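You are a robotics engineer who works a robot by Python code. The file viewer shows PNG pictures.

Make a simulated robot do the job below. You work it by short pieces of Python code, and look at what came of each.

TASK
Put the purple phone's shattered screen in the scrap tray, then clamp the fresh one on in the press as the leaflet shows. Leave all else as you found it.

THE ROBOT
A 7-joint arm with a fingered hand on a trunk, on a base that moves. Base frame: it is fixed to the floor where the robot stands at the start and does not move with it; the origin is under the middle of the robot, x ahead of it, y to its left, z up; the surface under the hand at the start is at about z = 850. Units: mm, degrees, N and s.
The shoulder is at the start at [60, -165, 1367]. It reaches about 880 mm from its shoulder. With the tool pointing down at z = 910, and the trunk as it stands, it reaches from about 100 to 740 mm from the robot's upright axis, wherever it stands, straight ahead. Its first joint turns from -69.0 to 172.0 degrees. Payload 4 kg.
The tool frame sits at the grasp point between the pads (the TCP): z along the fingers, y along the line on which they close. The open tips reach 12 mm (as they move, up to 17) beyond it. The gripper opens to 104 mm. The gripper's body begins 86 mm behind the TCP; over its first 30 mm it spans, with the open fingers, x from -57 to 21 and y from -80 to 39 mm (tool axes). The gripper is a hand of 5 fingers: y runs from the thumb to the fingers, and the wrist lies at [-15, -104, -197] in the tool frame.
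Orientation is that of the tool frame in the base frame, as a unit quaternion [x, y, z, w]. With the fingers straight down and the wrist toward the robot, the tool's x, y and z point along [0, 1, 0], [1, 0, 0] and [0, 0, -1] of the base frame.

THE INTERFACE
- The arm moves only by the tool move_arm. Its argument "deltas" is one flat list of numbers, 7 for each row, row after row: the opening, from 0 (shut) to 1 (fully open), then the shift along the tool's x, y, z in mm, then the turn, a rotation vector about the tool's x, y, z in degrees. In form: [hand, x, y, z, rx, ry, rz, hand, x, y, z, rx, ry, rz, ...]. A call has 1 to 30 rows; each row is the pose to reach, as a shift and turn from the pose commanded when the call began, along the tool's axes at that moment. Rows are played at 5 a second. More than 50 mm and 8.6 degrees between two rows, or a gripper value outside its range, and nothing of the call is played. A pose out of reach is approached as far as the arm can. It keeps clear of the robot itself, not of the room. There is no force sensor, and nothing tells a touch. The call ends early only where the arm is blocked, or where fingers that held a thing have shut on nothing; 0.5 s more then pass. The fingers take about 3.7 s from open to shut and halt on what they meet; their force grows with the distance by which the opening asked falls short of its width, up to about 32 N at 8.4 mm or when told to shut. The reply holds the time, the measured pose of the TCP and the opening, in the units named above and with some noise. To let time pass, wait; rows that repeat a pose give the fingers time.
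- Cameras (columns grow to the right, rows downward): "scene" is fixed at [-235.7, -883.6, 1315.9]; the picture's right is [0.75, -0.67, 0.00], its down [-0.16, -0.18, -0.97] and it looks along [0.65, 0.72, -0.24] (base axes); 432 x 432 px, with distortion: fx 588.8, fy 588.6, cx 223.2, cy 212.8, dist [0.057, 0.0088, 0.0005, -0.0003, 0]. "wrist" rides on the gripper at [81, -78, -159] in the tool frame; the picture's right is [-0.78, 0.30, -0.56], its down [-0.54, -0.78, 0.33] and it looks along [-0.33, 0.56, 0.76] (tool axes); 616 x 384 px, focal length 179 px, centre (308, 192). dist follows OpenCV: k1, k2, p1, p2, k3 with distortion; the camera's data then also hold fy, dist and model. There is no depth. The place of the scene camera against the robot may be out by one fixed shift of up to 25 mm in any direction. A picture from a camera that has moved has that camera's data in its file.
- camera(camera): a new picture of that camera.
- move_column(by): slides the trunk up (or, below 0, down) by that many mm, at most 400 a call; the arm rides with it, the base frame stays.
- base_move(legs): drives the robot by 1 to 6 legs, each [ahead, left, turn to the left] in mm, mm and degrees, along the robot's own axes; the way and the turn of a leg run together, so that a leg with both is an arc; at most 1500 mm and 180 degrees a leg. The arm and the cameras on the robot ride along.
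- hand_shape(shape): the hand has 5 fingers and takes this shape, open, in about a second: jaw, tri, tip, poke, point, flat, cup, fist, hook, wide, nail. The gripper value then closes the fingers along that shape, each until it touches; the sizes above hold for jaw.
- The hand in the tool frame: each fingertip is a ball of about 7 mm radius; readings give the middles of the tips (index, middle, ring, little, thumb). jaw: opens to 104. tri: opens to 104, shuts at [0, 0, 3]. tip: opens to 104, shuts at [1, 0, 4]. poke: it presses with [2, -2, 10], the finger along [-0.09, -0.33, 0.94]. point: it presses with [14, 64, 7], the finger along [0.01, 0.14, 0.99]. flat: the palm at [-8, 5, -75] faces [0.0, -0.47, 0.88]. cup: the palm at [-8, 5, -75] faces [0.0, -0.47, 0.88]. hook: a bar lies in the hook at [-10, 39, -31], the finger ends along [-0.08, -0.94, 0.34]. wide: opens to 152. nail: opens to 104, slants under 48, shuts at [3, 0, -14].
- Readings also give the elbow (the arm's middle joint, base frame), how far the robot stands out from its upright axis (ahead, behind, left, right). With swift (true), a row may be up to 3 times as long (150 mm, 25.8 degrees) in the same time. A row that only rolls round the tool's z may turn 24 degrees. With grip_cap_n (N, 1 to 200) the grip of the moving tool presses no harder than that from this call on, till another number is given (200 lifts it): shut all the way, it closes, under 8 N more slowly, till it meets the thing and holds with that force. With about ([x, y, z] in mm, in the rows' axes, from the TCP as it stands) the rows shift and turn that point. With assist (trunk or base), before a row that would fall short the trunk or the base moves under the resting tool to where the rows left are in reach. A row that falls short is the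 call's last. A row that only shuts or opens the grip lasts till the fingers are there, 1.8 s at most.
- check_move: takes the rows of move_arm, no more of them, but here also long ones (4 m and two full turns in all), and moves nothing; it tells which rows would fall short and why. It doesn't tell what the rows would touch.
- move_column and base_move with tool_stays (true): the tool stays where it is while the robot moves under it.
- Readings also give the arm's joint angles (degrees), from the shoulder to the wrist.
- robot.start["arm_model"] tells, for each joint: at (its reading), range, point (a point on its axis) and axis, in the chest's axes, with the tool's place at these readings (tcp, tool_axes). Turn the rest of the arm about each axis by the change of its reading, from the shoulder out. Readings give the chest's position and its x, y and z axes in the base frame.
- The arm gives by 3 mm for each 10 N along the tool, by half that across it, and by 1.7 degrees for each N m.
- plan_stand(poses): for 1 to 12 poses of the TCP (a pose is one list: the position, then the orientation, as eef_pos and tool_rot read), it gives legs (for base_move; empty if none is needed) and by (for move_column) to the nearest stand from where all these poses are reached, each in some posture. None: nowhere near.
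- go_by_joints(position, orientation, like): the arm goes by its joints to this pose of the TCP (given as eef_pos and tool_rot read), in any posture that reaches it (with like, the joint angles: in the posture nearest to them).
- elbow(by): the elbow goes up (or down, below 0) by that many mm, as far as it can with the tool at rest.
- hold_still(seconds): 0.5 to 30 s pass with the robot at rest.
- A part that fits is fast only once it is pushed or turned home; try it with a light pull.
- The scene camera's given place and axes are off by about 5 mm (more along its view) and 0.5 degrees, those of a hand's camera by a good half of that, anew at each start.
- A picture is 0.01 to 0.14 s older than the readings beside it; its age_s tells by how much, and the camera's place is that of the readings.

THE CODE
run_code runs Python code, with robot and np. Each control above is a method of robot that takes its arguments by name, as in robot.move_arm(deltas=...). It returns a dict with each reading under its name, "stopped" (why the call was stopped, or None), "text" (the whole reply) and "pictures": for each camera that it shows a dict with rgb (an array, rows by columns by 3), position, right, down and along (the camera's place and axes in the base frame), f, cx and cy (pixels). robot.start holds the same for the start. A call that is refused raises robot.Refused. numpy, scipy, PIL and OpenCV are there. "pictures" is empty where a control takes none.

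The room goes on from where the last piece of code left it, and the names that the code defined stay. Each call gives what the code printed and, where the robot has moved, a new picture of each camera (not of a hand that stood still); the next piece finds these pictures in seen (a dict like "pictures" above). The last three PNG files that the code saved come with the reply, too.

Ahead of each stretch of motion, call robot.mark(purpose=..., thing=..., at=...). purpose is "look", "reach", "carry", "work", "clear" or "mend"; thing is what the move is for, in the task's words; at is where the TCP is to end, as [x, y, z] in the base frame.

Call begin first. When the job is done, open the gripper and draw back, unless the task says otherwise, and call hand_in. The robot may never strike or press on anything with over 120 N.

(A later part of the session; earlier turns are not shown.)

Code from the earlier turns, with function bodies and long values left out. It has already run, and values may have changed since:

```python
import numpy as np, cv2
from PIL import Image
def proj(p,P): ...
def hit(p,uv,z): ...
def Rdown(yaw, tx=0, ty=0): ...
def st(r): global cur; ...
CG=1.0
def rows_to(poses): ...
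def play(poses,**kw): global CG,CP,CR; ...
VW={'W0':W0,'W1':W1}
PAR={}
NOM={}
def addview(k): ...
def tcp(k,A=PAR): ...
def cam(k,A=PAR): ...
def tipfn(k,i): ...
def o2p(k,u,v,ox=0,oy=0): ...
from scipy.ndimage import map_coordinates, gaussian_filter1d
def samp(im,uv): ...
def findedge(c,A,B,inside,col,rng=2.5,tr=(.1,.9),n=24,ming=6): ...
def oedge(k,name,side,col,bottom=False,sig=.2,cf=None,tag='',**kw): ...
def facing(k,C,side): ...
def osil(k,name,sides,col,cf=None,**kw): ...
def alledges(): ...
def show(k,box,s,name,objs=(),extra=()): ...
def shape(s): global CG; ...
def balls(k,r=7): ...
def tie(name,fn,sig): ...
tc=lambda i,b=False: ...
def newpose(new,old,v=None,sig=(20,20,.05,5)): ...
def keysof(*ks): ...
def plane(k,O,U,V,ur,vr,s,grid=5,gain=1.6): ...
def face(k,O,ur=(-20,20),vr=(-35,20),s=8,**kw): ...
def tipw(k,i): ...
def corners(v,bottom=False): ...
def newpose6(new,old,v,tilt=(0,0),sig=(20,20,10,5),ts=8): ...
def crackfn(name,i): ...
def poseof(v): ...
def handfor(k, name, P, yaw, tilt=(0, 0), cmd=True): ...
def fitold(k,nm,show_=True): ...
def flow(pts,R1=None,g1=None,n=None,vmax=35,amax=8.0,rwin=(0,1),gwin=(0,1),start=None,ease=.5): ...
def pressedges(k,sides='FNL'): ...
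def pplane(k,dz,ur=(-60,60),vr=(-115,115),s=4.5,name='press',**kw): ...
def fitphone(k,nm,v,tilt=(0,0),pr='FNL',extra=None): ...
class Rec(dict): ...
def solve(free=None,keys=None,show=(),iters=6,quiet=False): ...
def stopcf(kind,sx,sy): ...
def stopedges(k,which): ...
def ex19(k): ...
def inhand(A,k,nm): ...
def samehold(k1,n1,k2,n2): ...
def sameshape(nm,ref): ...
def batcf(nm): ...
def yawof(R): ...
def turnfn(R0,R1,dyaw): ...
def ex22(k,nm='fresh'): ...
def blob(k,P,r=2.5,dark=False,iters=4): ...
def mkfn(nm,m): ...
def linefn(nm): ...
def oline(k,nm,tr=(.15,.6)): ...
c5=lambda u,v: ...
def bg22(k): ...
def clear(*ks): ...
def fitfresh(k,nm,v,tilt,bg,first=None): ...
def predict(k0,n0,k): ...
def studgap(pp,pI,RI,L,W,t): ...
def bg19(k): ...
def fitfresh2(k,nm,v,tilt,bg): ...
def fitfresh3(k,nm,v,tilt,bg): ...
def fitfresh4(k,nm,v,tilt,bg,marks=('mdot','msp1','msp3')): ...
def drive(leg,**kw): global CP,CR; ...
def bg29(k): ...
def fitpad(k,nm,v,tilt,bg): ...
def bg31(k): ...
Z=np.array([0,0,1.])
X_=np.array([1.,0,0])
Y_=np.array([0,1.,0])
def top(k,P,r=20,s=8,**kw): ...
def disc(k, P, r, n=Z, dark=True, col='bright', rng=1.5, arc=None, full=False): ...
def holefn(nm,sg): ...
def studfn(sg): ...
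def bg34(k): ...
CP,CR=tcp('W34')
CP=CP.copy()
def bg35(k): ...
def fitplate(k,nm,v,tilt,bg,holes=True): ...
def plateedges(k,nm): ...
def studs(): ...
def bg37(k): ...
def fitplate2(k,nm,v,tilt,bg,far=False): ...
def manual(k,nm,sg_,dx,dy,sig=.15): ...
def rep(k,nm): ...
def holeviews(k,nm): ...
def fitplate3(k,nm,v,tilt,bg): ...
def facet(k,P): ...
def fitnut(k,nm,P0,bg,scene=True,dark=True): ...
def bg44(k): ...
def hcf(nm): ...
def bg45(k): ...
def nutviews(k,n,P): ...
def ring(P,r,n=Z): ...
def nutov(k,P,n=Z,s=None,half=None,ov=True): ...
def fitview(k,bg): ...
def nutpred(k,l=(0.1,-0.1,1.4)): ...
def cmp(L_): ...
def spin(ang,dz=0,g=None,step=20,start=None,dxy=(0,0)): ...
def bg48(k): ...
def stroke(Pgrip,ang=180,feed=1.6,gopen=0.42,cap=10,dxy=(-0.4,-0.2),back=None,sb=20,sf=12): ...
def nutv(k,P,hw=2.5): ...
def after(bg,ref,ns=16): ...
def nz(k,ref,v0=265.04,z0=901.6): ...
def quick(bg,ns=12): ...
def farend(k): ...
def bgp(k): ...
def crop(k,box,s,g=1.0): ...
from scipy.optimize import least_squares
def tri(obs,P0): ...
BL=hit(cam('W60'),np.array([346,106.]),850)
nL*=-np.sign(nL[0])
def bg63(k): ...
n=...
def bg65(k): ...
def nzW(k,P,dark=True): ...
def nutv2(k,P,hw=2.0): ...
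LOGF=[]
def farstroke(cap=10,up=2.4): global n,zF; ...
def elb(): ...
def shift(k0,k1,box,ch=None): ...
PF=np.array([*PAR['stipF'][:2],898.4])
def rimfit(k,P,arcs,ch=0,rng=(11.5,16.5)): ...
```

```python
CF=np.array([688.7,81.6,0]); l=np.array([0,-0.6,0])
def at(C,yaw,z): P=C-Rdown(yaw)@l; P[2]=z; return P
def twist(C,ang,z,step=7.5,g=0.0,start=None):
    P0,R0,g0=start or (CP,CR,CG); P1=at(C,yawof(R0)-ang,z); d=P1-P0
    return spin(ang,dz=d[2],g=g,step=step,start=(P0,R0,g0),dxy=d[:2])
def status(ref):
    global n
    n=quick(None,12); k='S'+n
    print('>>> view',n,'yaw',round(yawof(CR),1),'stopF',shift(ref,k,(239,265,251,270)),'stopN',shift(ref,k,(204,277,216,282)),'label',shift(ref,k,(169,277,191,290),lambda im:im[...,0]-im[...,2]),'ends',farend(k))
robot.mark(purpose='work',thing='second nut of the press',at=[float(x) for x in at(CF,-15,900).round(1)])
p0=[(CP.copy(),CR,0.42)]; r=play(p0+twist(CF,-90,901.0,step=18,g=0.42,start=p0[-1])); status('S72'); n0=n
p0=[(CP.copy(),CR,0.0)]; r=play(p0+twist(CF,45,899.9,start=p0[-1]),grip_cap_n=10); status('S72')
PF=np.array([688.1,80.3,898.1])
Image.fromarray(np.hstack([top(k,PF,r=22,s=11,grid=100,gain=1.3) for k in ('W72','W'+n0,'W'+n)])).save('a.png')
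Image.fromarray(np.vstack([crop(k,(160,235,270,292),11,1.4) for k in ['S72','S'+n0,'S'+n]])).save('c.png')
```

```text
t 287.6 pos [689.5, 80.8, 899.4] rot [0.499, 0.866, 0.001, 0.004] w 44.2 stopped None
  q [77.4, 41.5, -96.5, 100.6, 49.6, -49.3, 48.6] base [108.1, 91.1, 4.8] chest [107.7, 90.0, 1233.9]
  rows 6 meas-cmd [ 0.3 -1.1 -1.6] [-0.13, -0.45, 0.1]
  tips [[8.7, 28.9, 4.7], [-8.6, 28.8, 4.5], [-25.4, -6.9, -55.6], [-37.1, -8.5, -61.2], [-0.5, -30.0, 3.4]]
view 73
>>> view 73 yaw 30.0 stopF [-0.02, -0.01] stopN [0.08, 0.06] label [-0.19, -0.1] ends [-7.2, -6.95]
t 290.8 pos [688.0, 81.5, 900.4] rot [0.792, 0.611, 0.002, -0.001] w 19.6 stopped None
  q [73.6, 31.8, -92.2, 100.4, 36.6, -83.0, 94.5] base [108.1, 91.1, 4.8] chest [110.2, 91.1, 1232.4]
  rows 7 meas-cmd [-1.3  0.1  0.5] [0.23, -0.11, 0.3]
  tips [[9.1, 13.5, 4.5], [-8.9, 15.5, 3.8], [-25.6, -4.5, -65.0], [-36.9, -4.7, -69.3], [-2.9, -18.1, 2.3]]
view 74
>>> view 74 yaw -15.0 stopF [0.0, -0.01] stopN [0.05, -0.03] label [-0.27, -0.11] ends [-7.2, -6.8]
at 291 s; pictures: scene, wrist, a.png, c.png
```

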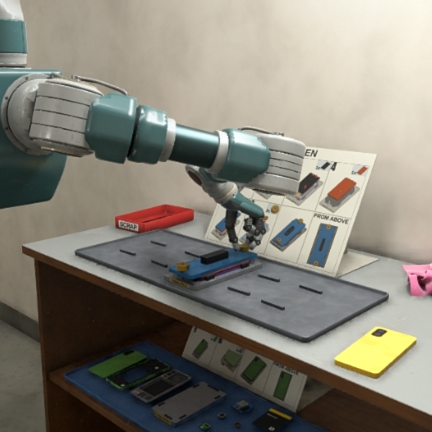

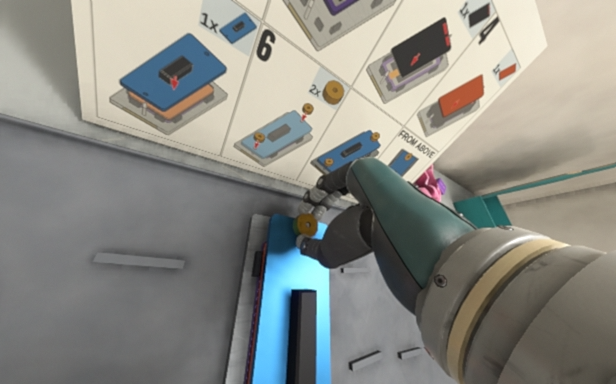

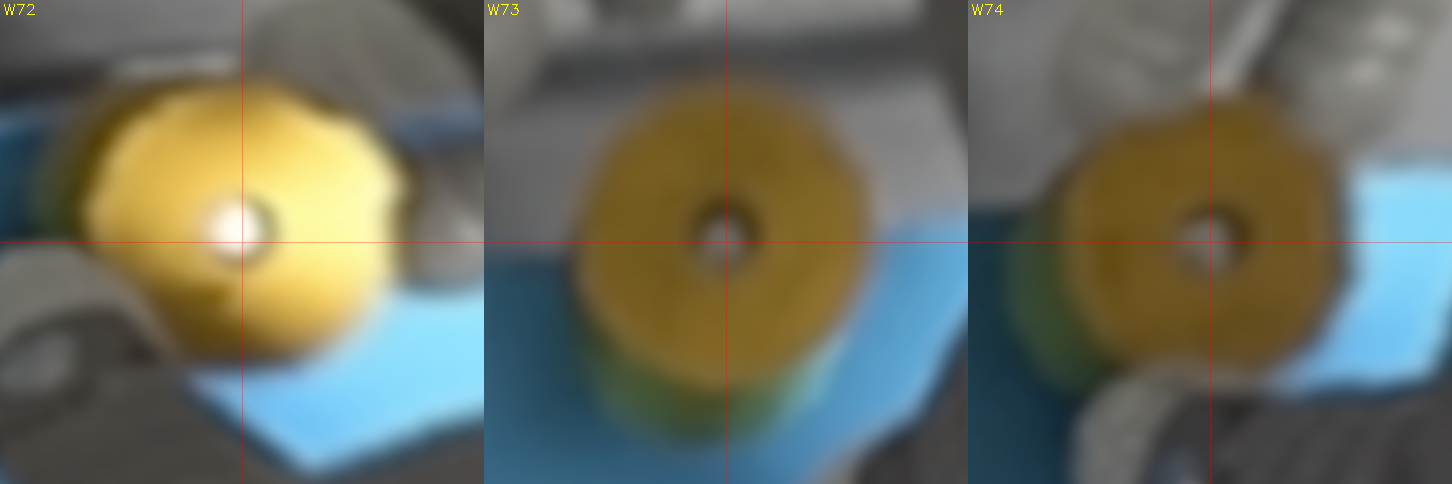

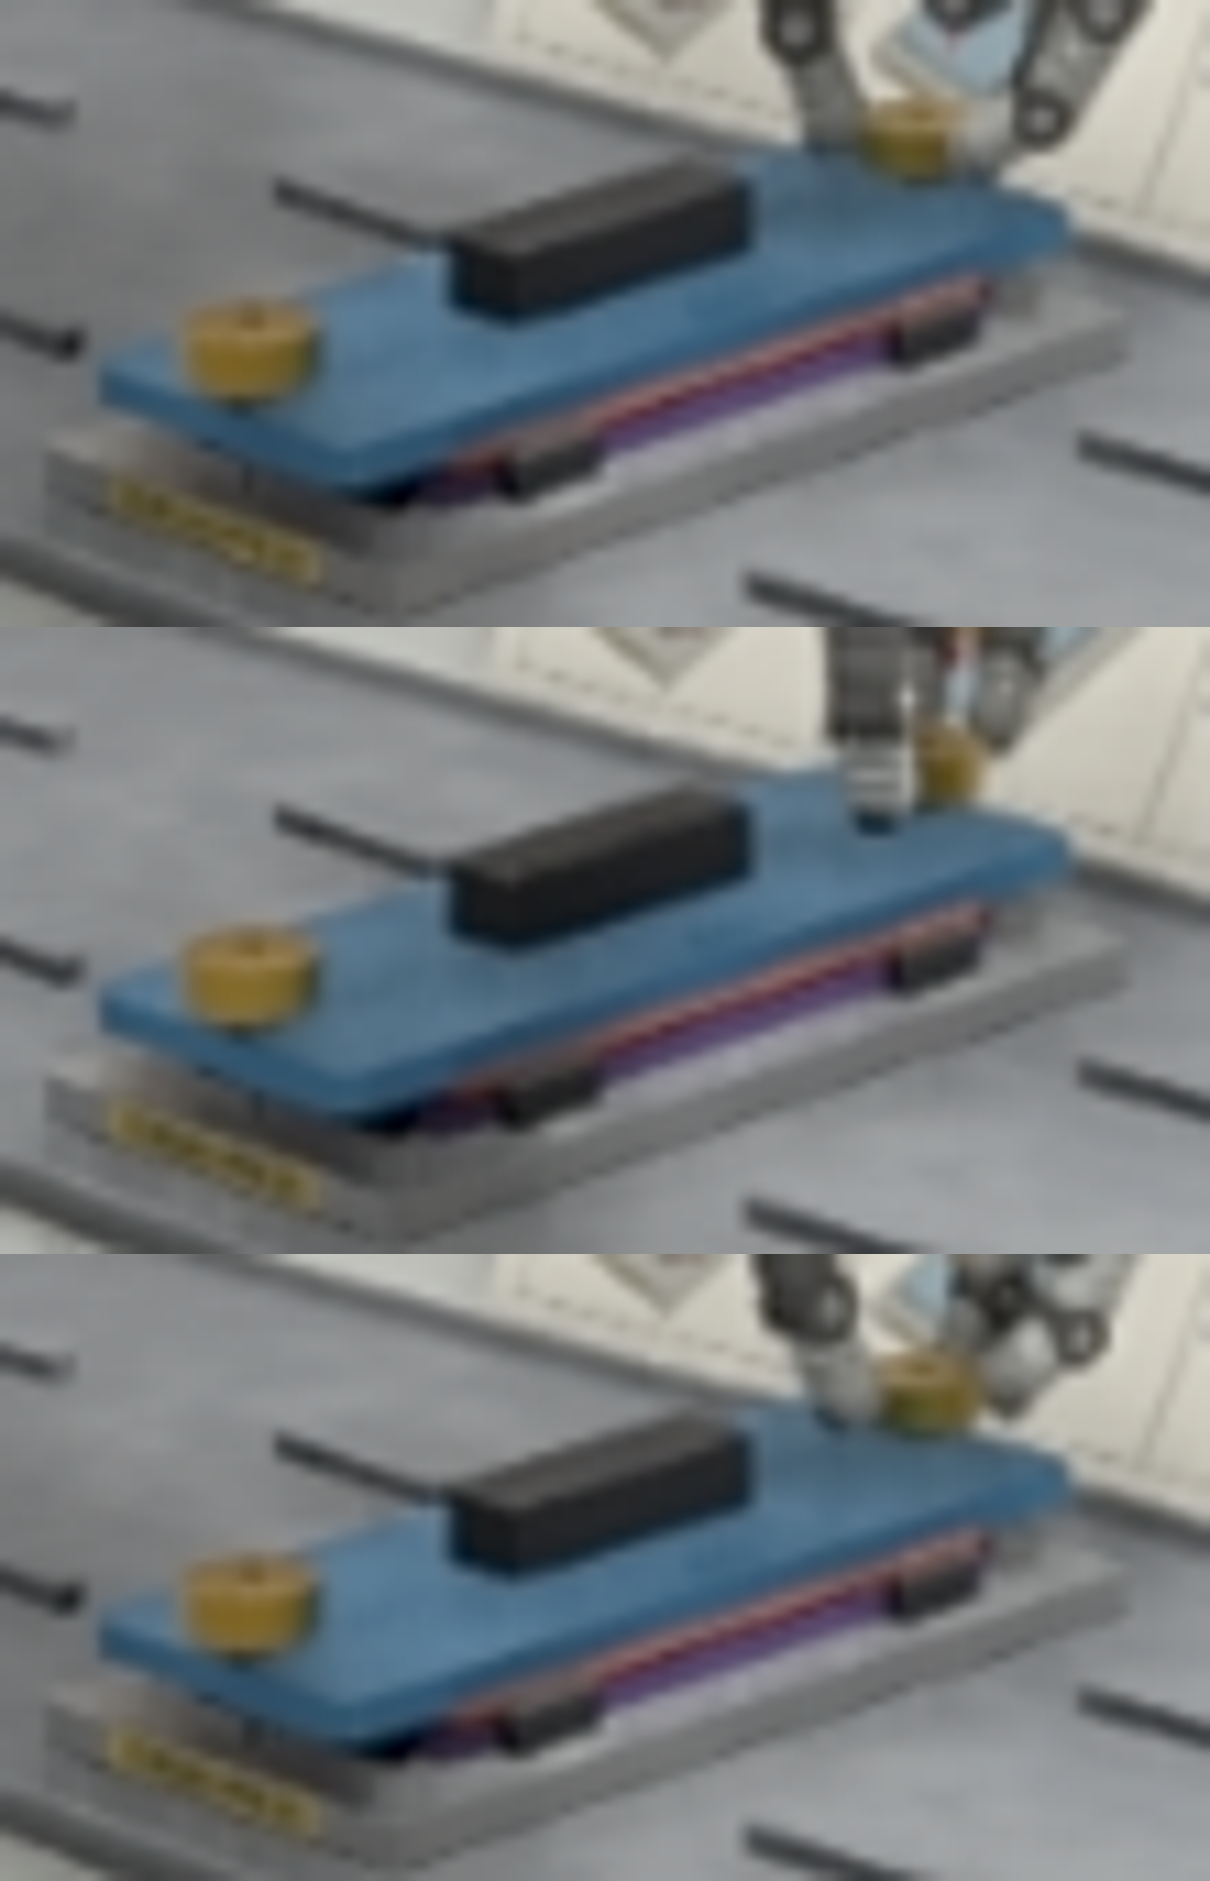

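```python
def polar(k,P,gain=1.5):
    th=np.radians(np.arange(-180,180,.25)); s_=np.arange(18,10,-.04); D=np.outer(np.cos(th),X_)+np.outer(np.sin(th),Y_)
    uv=proj(cam(k),P+D[None]*s_[:,None,None]); im=cam(k)['rgb'].astype(float)
    a=np.stack([map_coordinates(im[...,c],[uv[...,1],uv[...,0]],order=3) for c in range(3)],-1)
    Lm=a@[.3,.59,.11]; g=np.abs(gaussian_filter1d(Lm,4,axis=0,order=1)); i=g[40:150].argmax(0)+40
    a=(255*(np.clip(a,0,255)/255)**(1/gain)).astype(np.uint8); a[i,np.arange(len(th))]=(255,0,0); a[:,::120]=(0,255,255)
    return a
Ps={}
for k in ('W71','W72','W73','W74'):
    c=cam(k); Ps[k]=hit(c,blob(k,PF,2.5),898.1); d=Ps[k]-c['position']; d[2]=0; Ps[k]+=0.5*d/np.linalg.norm(d); print(k,Ps[k])
Image.fromarray(np.vstack([polar(k,P) for k,P in Ps.items()])).save('a.png')
Image.fromarray(np.hstack([crop(k,(284,202,330,248),10,1.5) for k in ('W72','W73','W74')])).save('b.png')
```

```text
W71 [688.8  80.4 898.1]
W72 [689.2  80.4 898.1]
W73 [688.5  80.5 898.1]
W74 [688.3  80.1 898.1]
at 291 s; pictures: a.png, b.png
```

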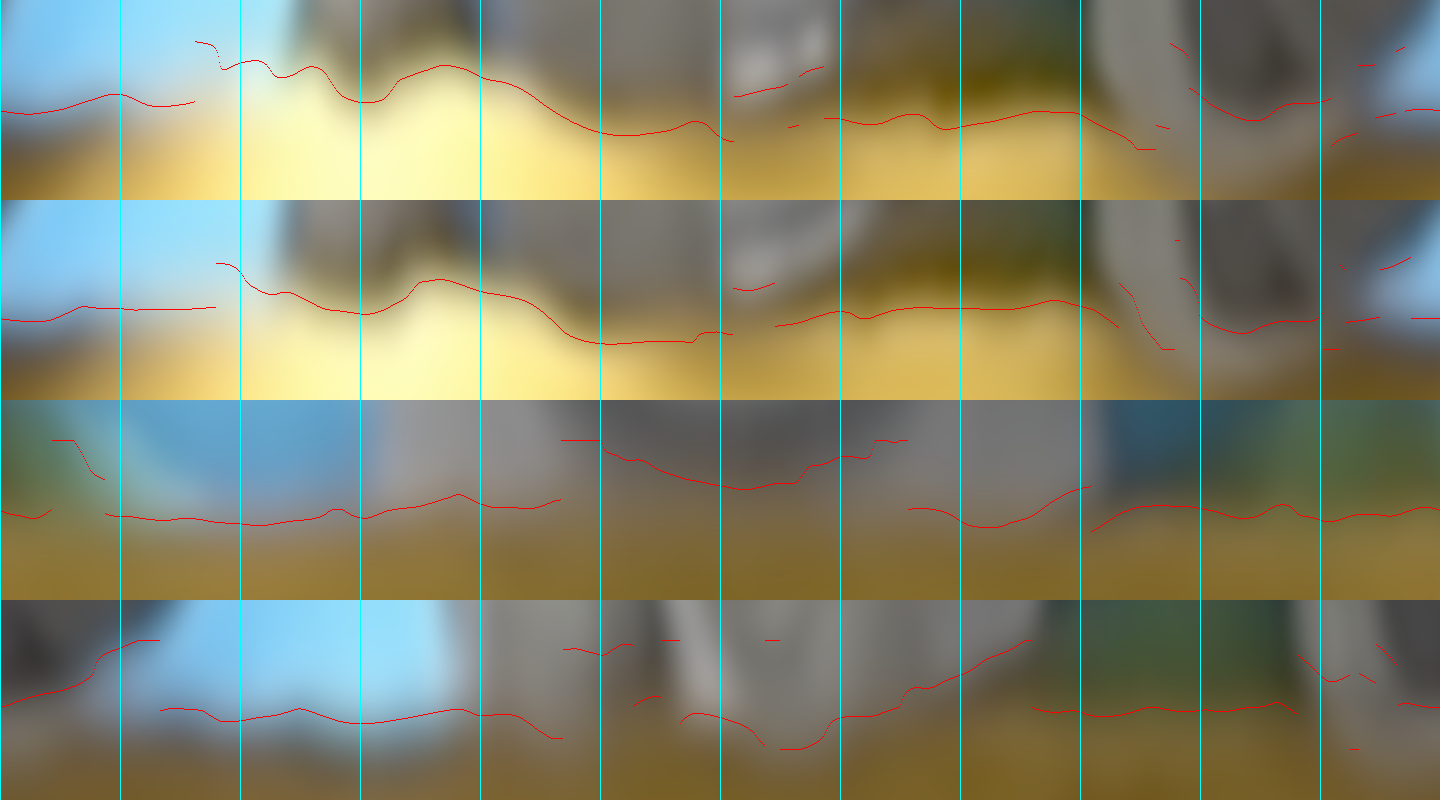

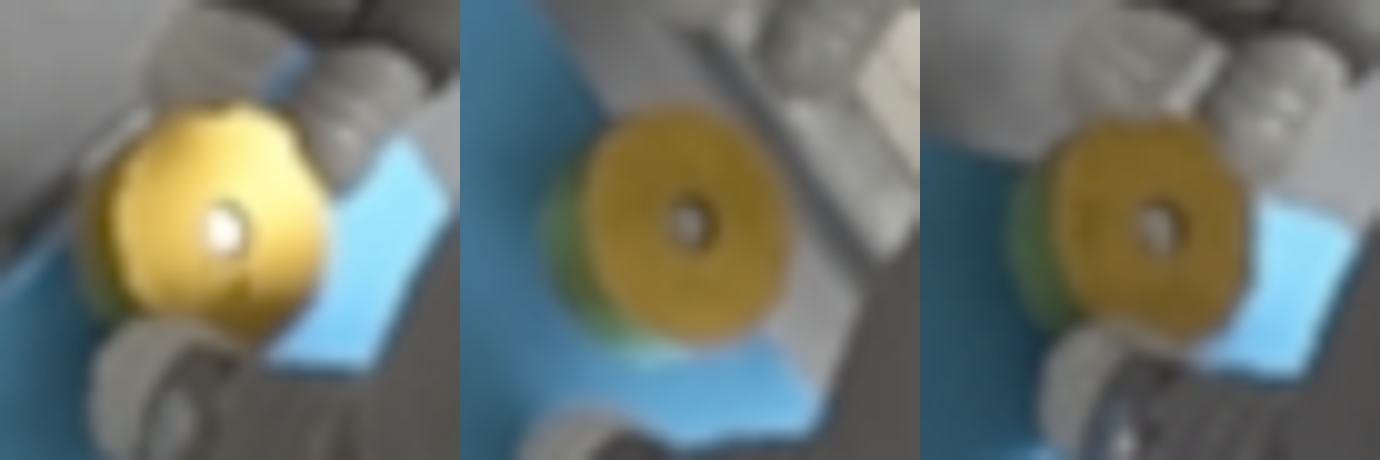

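```python
robot.mark(purpose='work',thing='second nut of the press',at=[float(x) for x in at(CF,-30,899.8).round(1)])
r=play(twist(CF,15,899.8)); status('S72')
def cen(k,P0):
    c=cam(k); P=hit(c,blob(k,P0,2.5),P0[2]); d=P-c['position']; d[2]=0; return P+0.5*d/np.linalg.norm(d)
def phaseview(ks,P0):
    Image.fromarray(np.vstack([polar(k,cen(k,P0)) for k in ks])).save('a.png')
    Image.fromarray(np.vstack([np.hstack([crop(k,(284,202,330,248),10,1.5) for k in ks[-3:]]),np.hstack([top(k,cen(k,P0),r=23,s=10,grid=100,gain=1.3)[:460,:460] for k in ks[-3:]])])).save('b.png')
phaseview(['W72','W73','W74','W75'],PF)
```

```text
t 291.6 pos [689.6, 82.1, 900.7] rot [0.865, 0.501, 0.002, 0.0] w 19.6 stopped None
  q [72.1, 27.3, -89.7, 96.5, 37.2, -93.8, 105.4] base [108.1, 91.1, 4.8] chest [110.4, 91.3, 1232.4]
  rows 2 meas-cmd [0.4 0.8 0.9] [0.11, -0.2, 0.16]
  tips [[9.4, 15.9, 4.1], [-8.9, 15.5, 3.8], [-25.6, -4.5, -65.0], [-36.9, -4.7, -69.3], [1.8, -19.2, 2.9]]
view 75
>>> view 75 yaw -30.0 stopF [0.05, -0.0] stopN [-0.03, -0.01] label [-0.32, -0.12] ends [-7.3, -6.65]
at 292 s; pictures: scene, wrist, a.png, b.png
```

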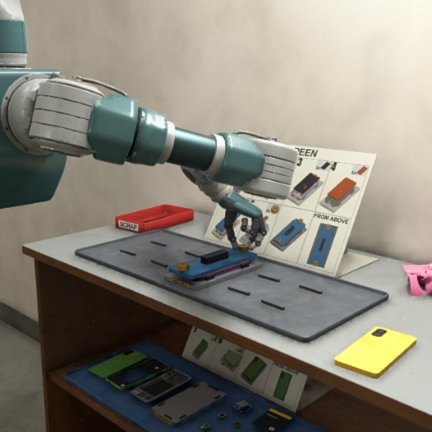

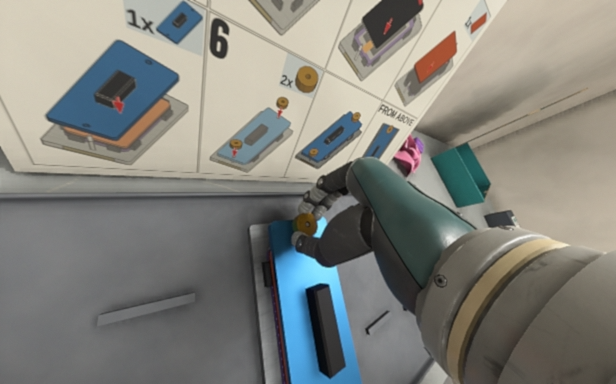

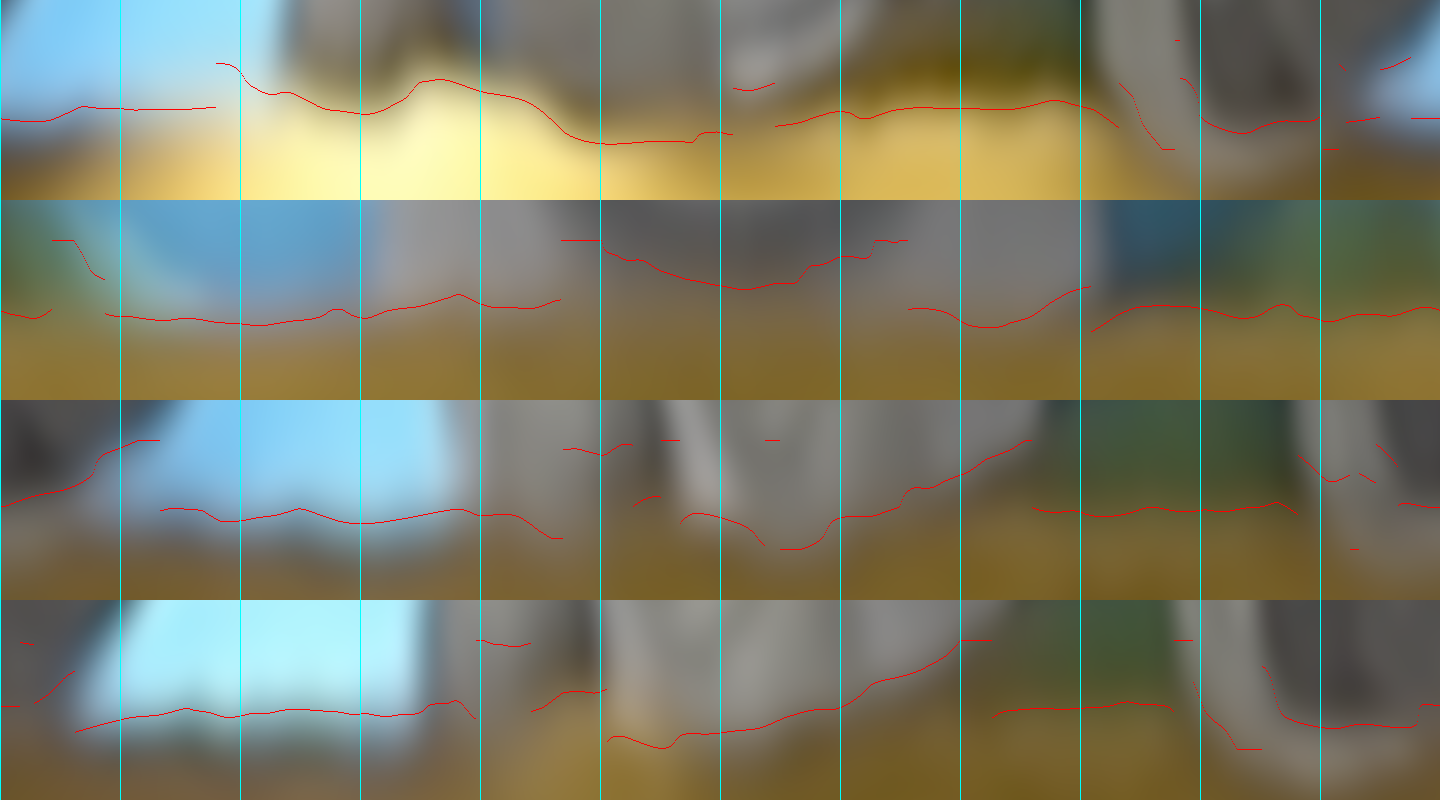

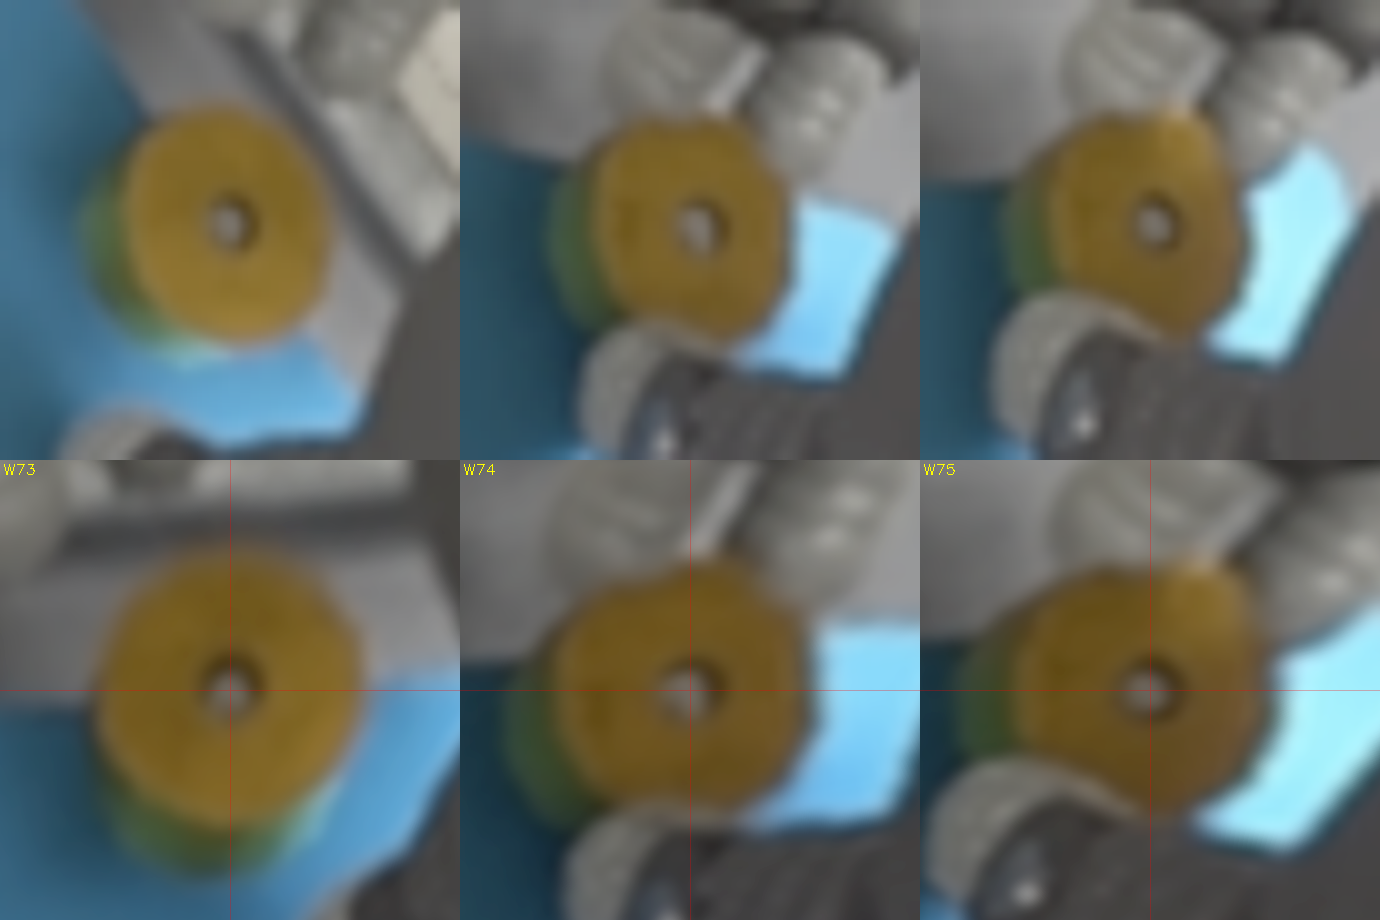

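```python
C=corners(PAR['press']); O=(C[2]+C[3])/2-[0,0,5]; U=(C[2]-C[3]); U/=np.linalg.norm(U); nn=np.cross(U,Z); nn*=-np.sign(nn[0])
sc=[]
for k in VW:
    if k not in NOM: continue
    c=cam(k); d=c['position']-O
    if d@nn<=0 or (O-c['position'])@c['along']<=0: continue
    uv=proj(c,np.array([O,O+U,O+Z])); a,b=uv[1]-uv[0],uv[2]-uv[0]
    if 0<uv[0,0]<616 and 0<uv[0,1]<384: sc.append((abs(a[0]*b[1]-a[1]*b[0]),k))
sc.sort(reverse=True); print(sc[:8])
ks=[k for _,k in sc[:4]]+['S44','S57','S62','S75']
ims=[plane(k,O,U,-Z,(-45,45),(-9,9),8,grid=1000,gain=2.0) for k in ks]
if len(ims)%2: ims.append(ims[0]*0)
Image.fromarray(np.vstack([np.hstack(ims[i:i+2]) for i in range(0,len(ims),2)])).save('a.png')
```

```text
[(np.float64(0.6462477158962436), 'W14'), (np.float64(0.5090239267355225), 'W10'), (np.float64(0.3218891062889414), 'W60'), (np.float64(0.32121406301200933), 'W61'), (np.float64(0.08267878903469066), 'W48'), (np.float64(0.02753234717434895), 'W50'), (np.float64(0.023424882451668003), 'W47'), (np.float64(0.022717529748900678), 'W45')]
at 292 s; pictures: a.png
```

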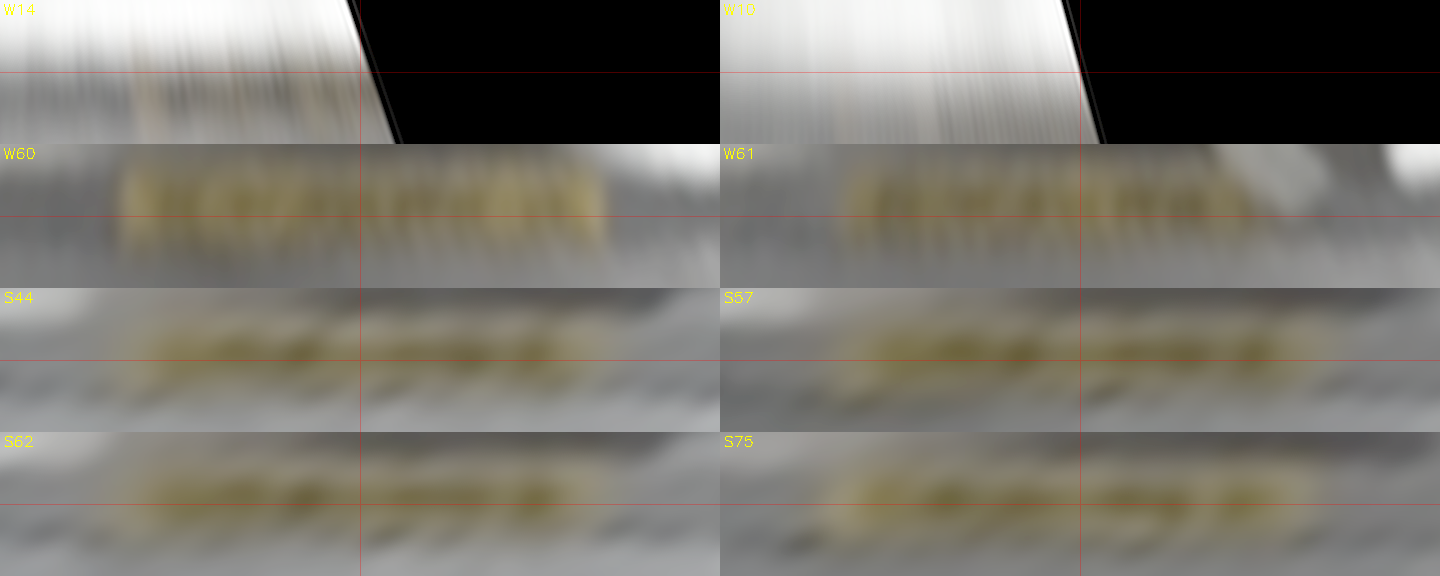

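```python
robot.mark(purpose='work',thing='second nut of the press',at=[float(x) for x in at(CF,-50,899.8).round(1)])
CF=np.array([688.7,81.4,0])
p0=[(CP.copy(),CR,0.0)]
r=play(p0+twist(CF,20,899.8,step=5),grip_cap_n=20); status('S72')
phaseview(['W73','W74','W75','W76'],PF)
Image.fromarray(np.vstack([crop(k,(150,235,270,295),10,1.4) for k in ['S72','S'+n]])).save('c.png')
```

```text
t 293.0 pos [690.8, 81.3, 898.7] rot [0.939, 0.343, 0.004, -0.001] w 17.5 stopped None
  q [70.5, 21.4, -86.5, 89.1, 39.5, -105.1, 119.3] base [108.2, 91.1, 4.8] chest [111.3, 91.7, 1233.5]
  rows 5 meas-cmd [ 1.7  0.4 -1.1] [0.26, -0.39, 0.13]
  tips [[8.4, 10.7, 2.9], [-7.8, 16.0, 3.8], [-25.6, -4.5, -65.0], [-36.9, -4.7, -69.3], [1.2, -18.9, 2.5]]
view 76
>>> view 76 yaw -50.0 stopF [0.01, 0.14] stopN [-0.32, 0.28] label [-0.65, 0.08] ends [-7.7, -6.8]
at 293 s; pictures: scene, wrist, a.png, b.png, c.png
```

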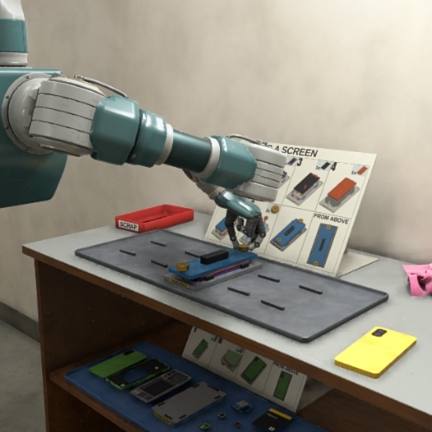

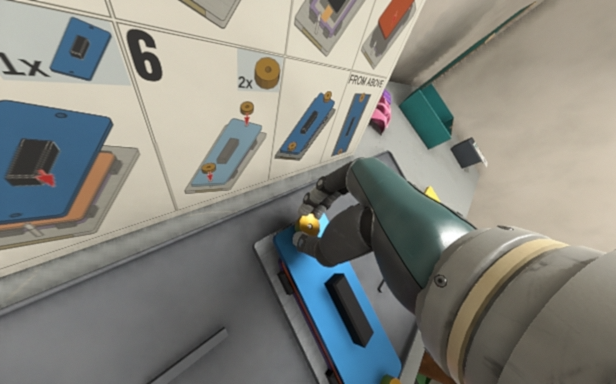

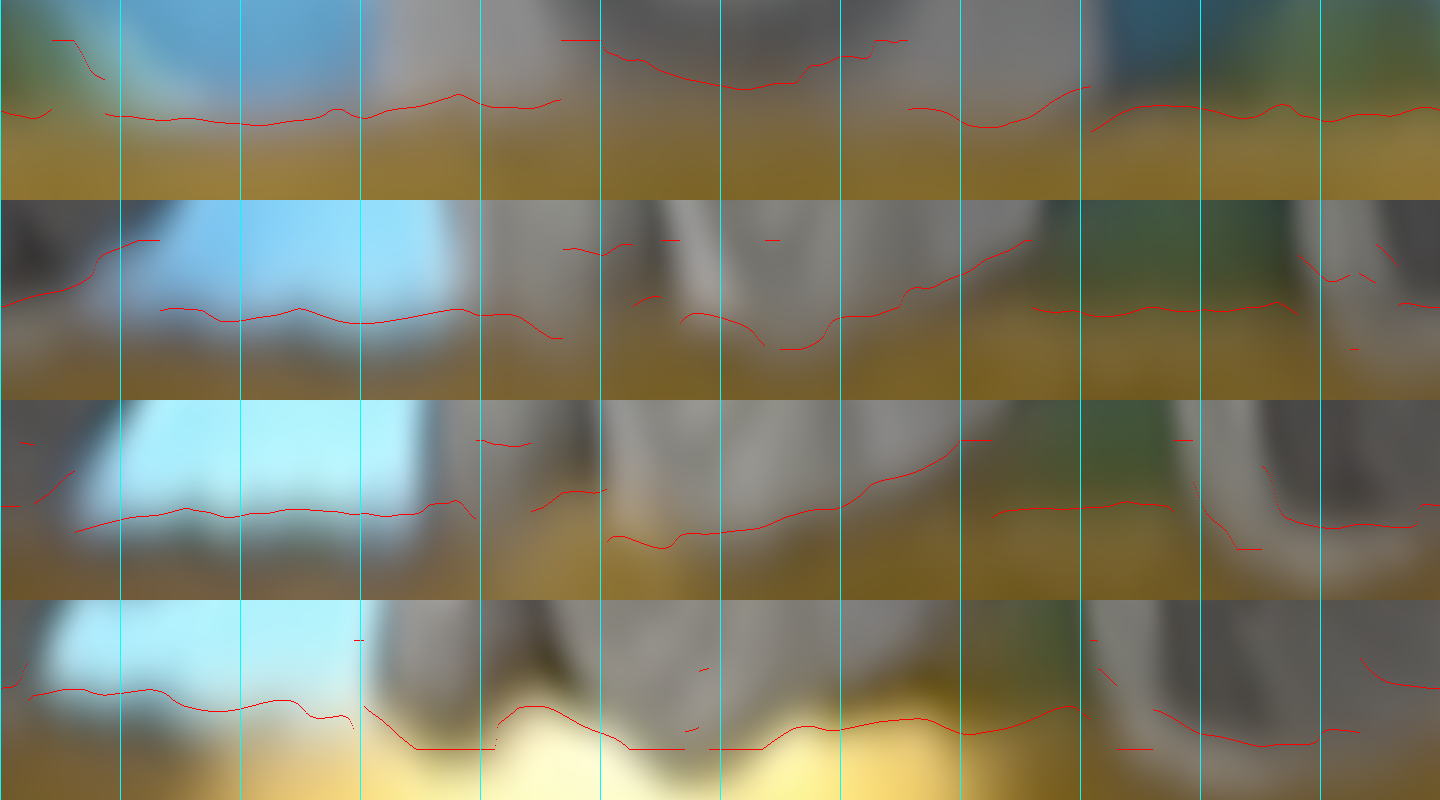

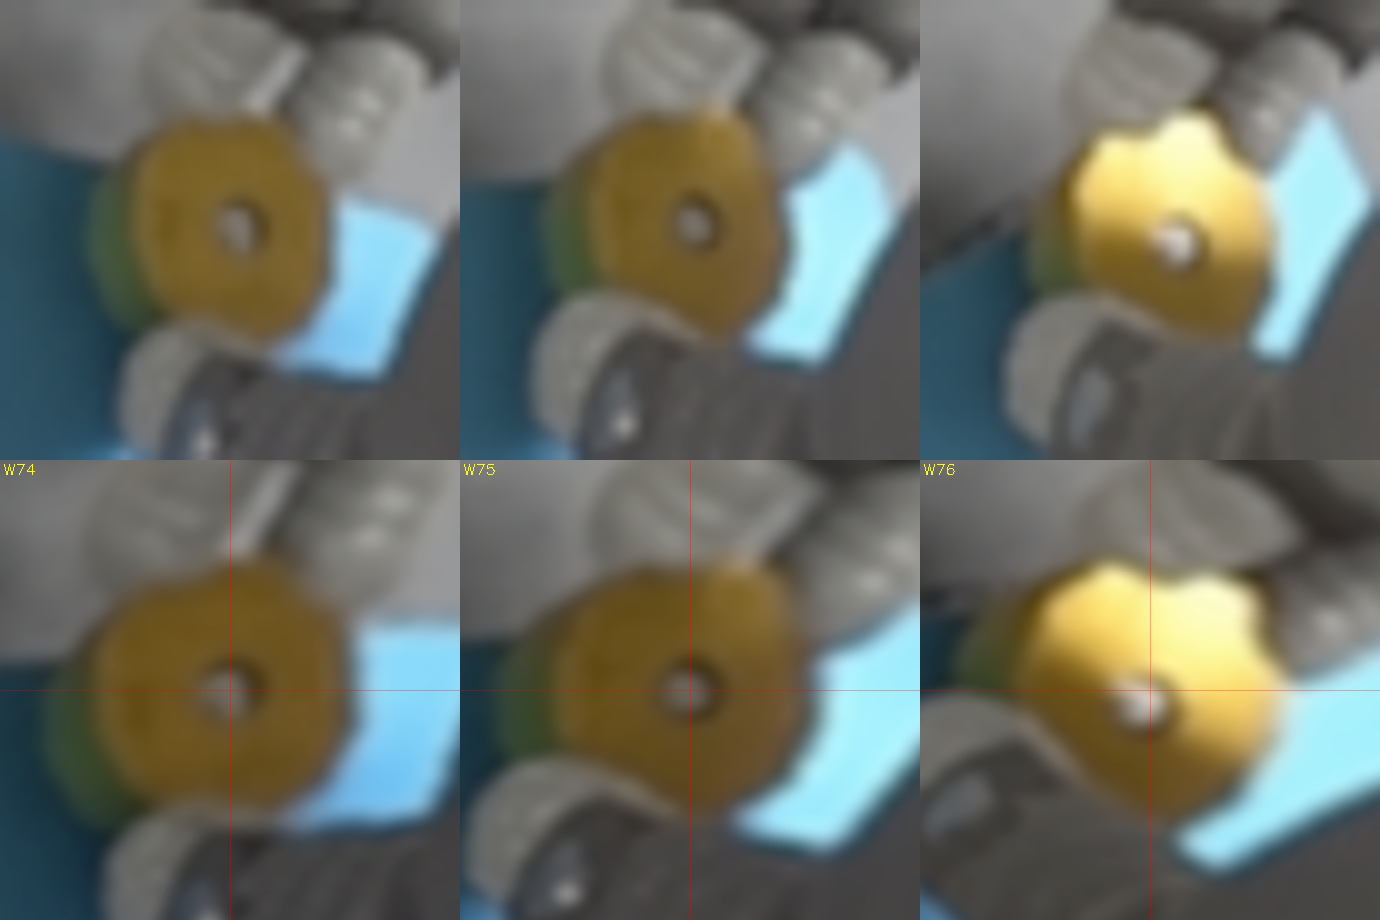

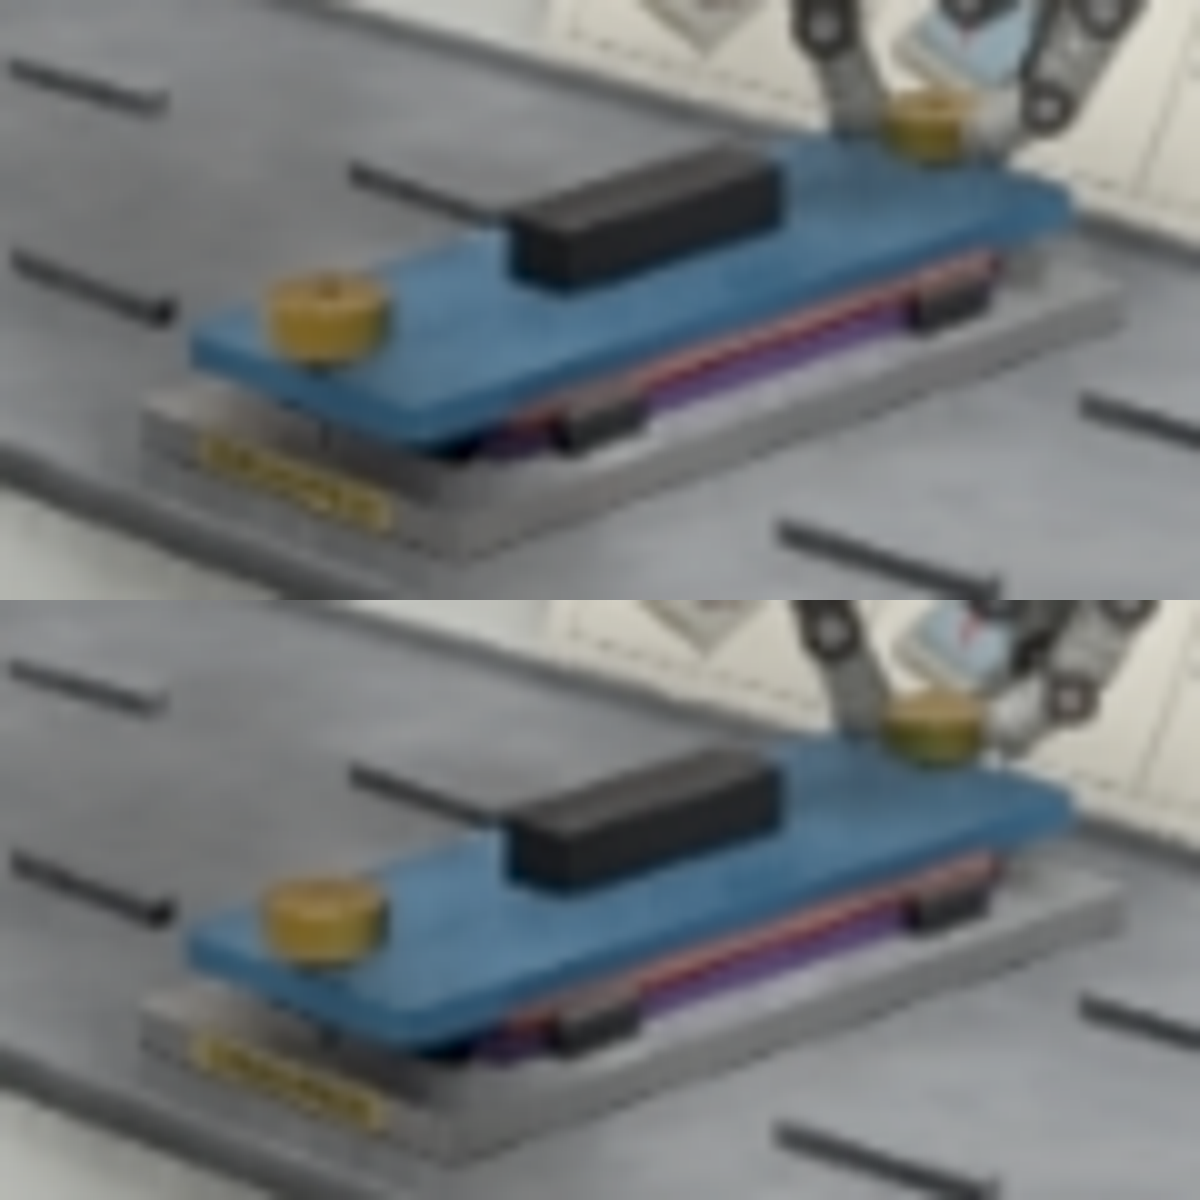

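```python
robot.mark(purpose='clear',thing='second nut of the press',at=[float(x) for x in CP.round(1)])
r=play([(CP.copy(),CR,0.42)]); status('S72'); k='W'+n
print('far nut at',cen(k,PF+[-1,0,0]))
c=cam('S'+n); sh=shift('S65','S'+n,(175,260,192,273),lambda im:im[...,0]-im[...,2]); print('near nut shift px',sh)
uv0=proj(c,np.array([[496.0,65.5,893]]))[0]; Pnn=hit(c,uv0+sh,893); print('near nut by scene',Pnn)
CN=np.array([494.4,67.4,0]); Pt=at(CN,100,900.8)
ps=flow([CP+[0,0,18],np.array([592,74,928.]),Pt+[0,0,18],Pt],Rdown(100),0.42,rwin=(0.03,.97),amax=8.4,ease=.15)
print(len(ps),[(p[0].round(0).tolist(),round(yawof(p[1]))) for p in ps]); t=robot.check_move(deltas=rows_to(ps))['text']; print(t)
if t.startswith('every') and np.hypot(*(Pnn-[494,66,893])[:2])<3.5:
    robot.mark(purpose='reach',thing='first nut of the press',at=[float(x) for x in Pt.round(1)])
    r=play(ps); status('S72'); k='W'+n
    PN=cen(k,np.array([494.,66,898.1])); P,R=tcp(k); print('near nut',PN,'in hand',((PN-P)@R).round(2))
    show(k,(258,172,358,272),8,'c.png',extra=balls(k))
Image.fromarray(np.vstack([polar(k,cen(k,PF+[-1,0,0])) for k in ('W73','W74','W75','W77')])).save('a.png')
```

```text
t 294.7 pos [688.5, 80.5, 899.2] rot [0.94, 0.342, 0.002, -0.001] w 43.4 stopped None
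  q [70.4, 21.2, -86.6, 88.7, 39.7, -105.2, 119.2] base [108.0, 91.0, 4.8] chest [108.0, 90.5, 1233.9]
  rows 1 meas-cmd [-0.6 -0.4 -0.6] [0.19, -0.18, -0.01]
  tips [[8.6, 28.7, 3.8], [-9.1, 28.0, 4.4], [-24.7, -7.3, -56.4], [-37.2, -7.6, -61.6], [0.5, -29.1, 3.0]]
view 77
>>> view 77 yaw -50.0 stopF [0.04, 0.15] stopN [-0.31, 0.28] label [-0.71, 0.05] ends [-7.85, -6.7]
far nut at [687.5  78.8 898.1]
near nut shift px [-0.77, 0.17]
near nut by scene [494.1  65.7 893. ]
22 [([689.0, 81.0, 908.0], -49), ([689.0, 81.0, 915.0], -42), ([689.0, 81.0, 918.0], -36), ([686.0, 81.0, 920.0], -29), ([679.0, 80.0, 922.0], -22), ([669.0, 79.0, 924.0], -15), ([655.0, 78.0, 925.0], -7), ([639.0, 77.0, 926.0], 0), ([623.0, 76.0, 927.0], 8), ([606.0, 75.0, 928.0], 17), ([592.0, 74.0, 928.0], 25), ([577.0, 73.0, 928.0], 33), ([561.0, 72.0, 927.0], 42), ([544.0, 71.0, 927.0], 50), ([528.0, 70.0, 926.0], 57), ([515.0, 69.0, 924.0], 65), ([504.0, 69.0, 923.0], 72), ([497.0, 68.0, 921.0], 79), ([494.0, 68.0, 919.0], 86), ([494.0, 68.0, 916.0], 92), ([494.0, 68.0, 909.0], 99), ([494.0, 68.0, 901.0], 100)]
every row is in reach
fingertips at the last pose, as now bent (base frame): [[480.0, 94.0, 896.0], [498.0, 97.0, 896.0], [520.0, 64.0, 957.0], [532.0, 66.0, 962.0], [499.0, 37.0, 897.0]]
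t 299.6 pos [494.7, 66.7, 899.4] rot [-0.087, 0.996, 0.002, 0.003] w 43.4 stopped None
  q [83.3, 53.9, -107.7, 118.5, 99.7, -40.8, -42.3] base [108.1, 91.1, 4.8] chest [107.8, 89.4, 1232.6]
  rows 22 meas-cmd [ 0.4 -1.3 -1.4] [0.26, -0.32, -0.02]
  tips [[8.6, 28.7, 3.8], [-9.1, 28.0, 4.4], [-25.4, -7.2, -54.9], [-37.0, -8.0, -61.8], [0.5, -29.1, 3.0]]
view 78
>>> view 78 yaw 100.0 stopF [-0.02, 0.18] stopN [-0.18, 0.2] label [-0.77, 0.02] ends [-7.65, -6.6]
near nut [494.6  66.2 898.1] in hand [-0.3 -0.8  1.6]
at 300 s; pictures: scene, wrist, c.png, a.png
```

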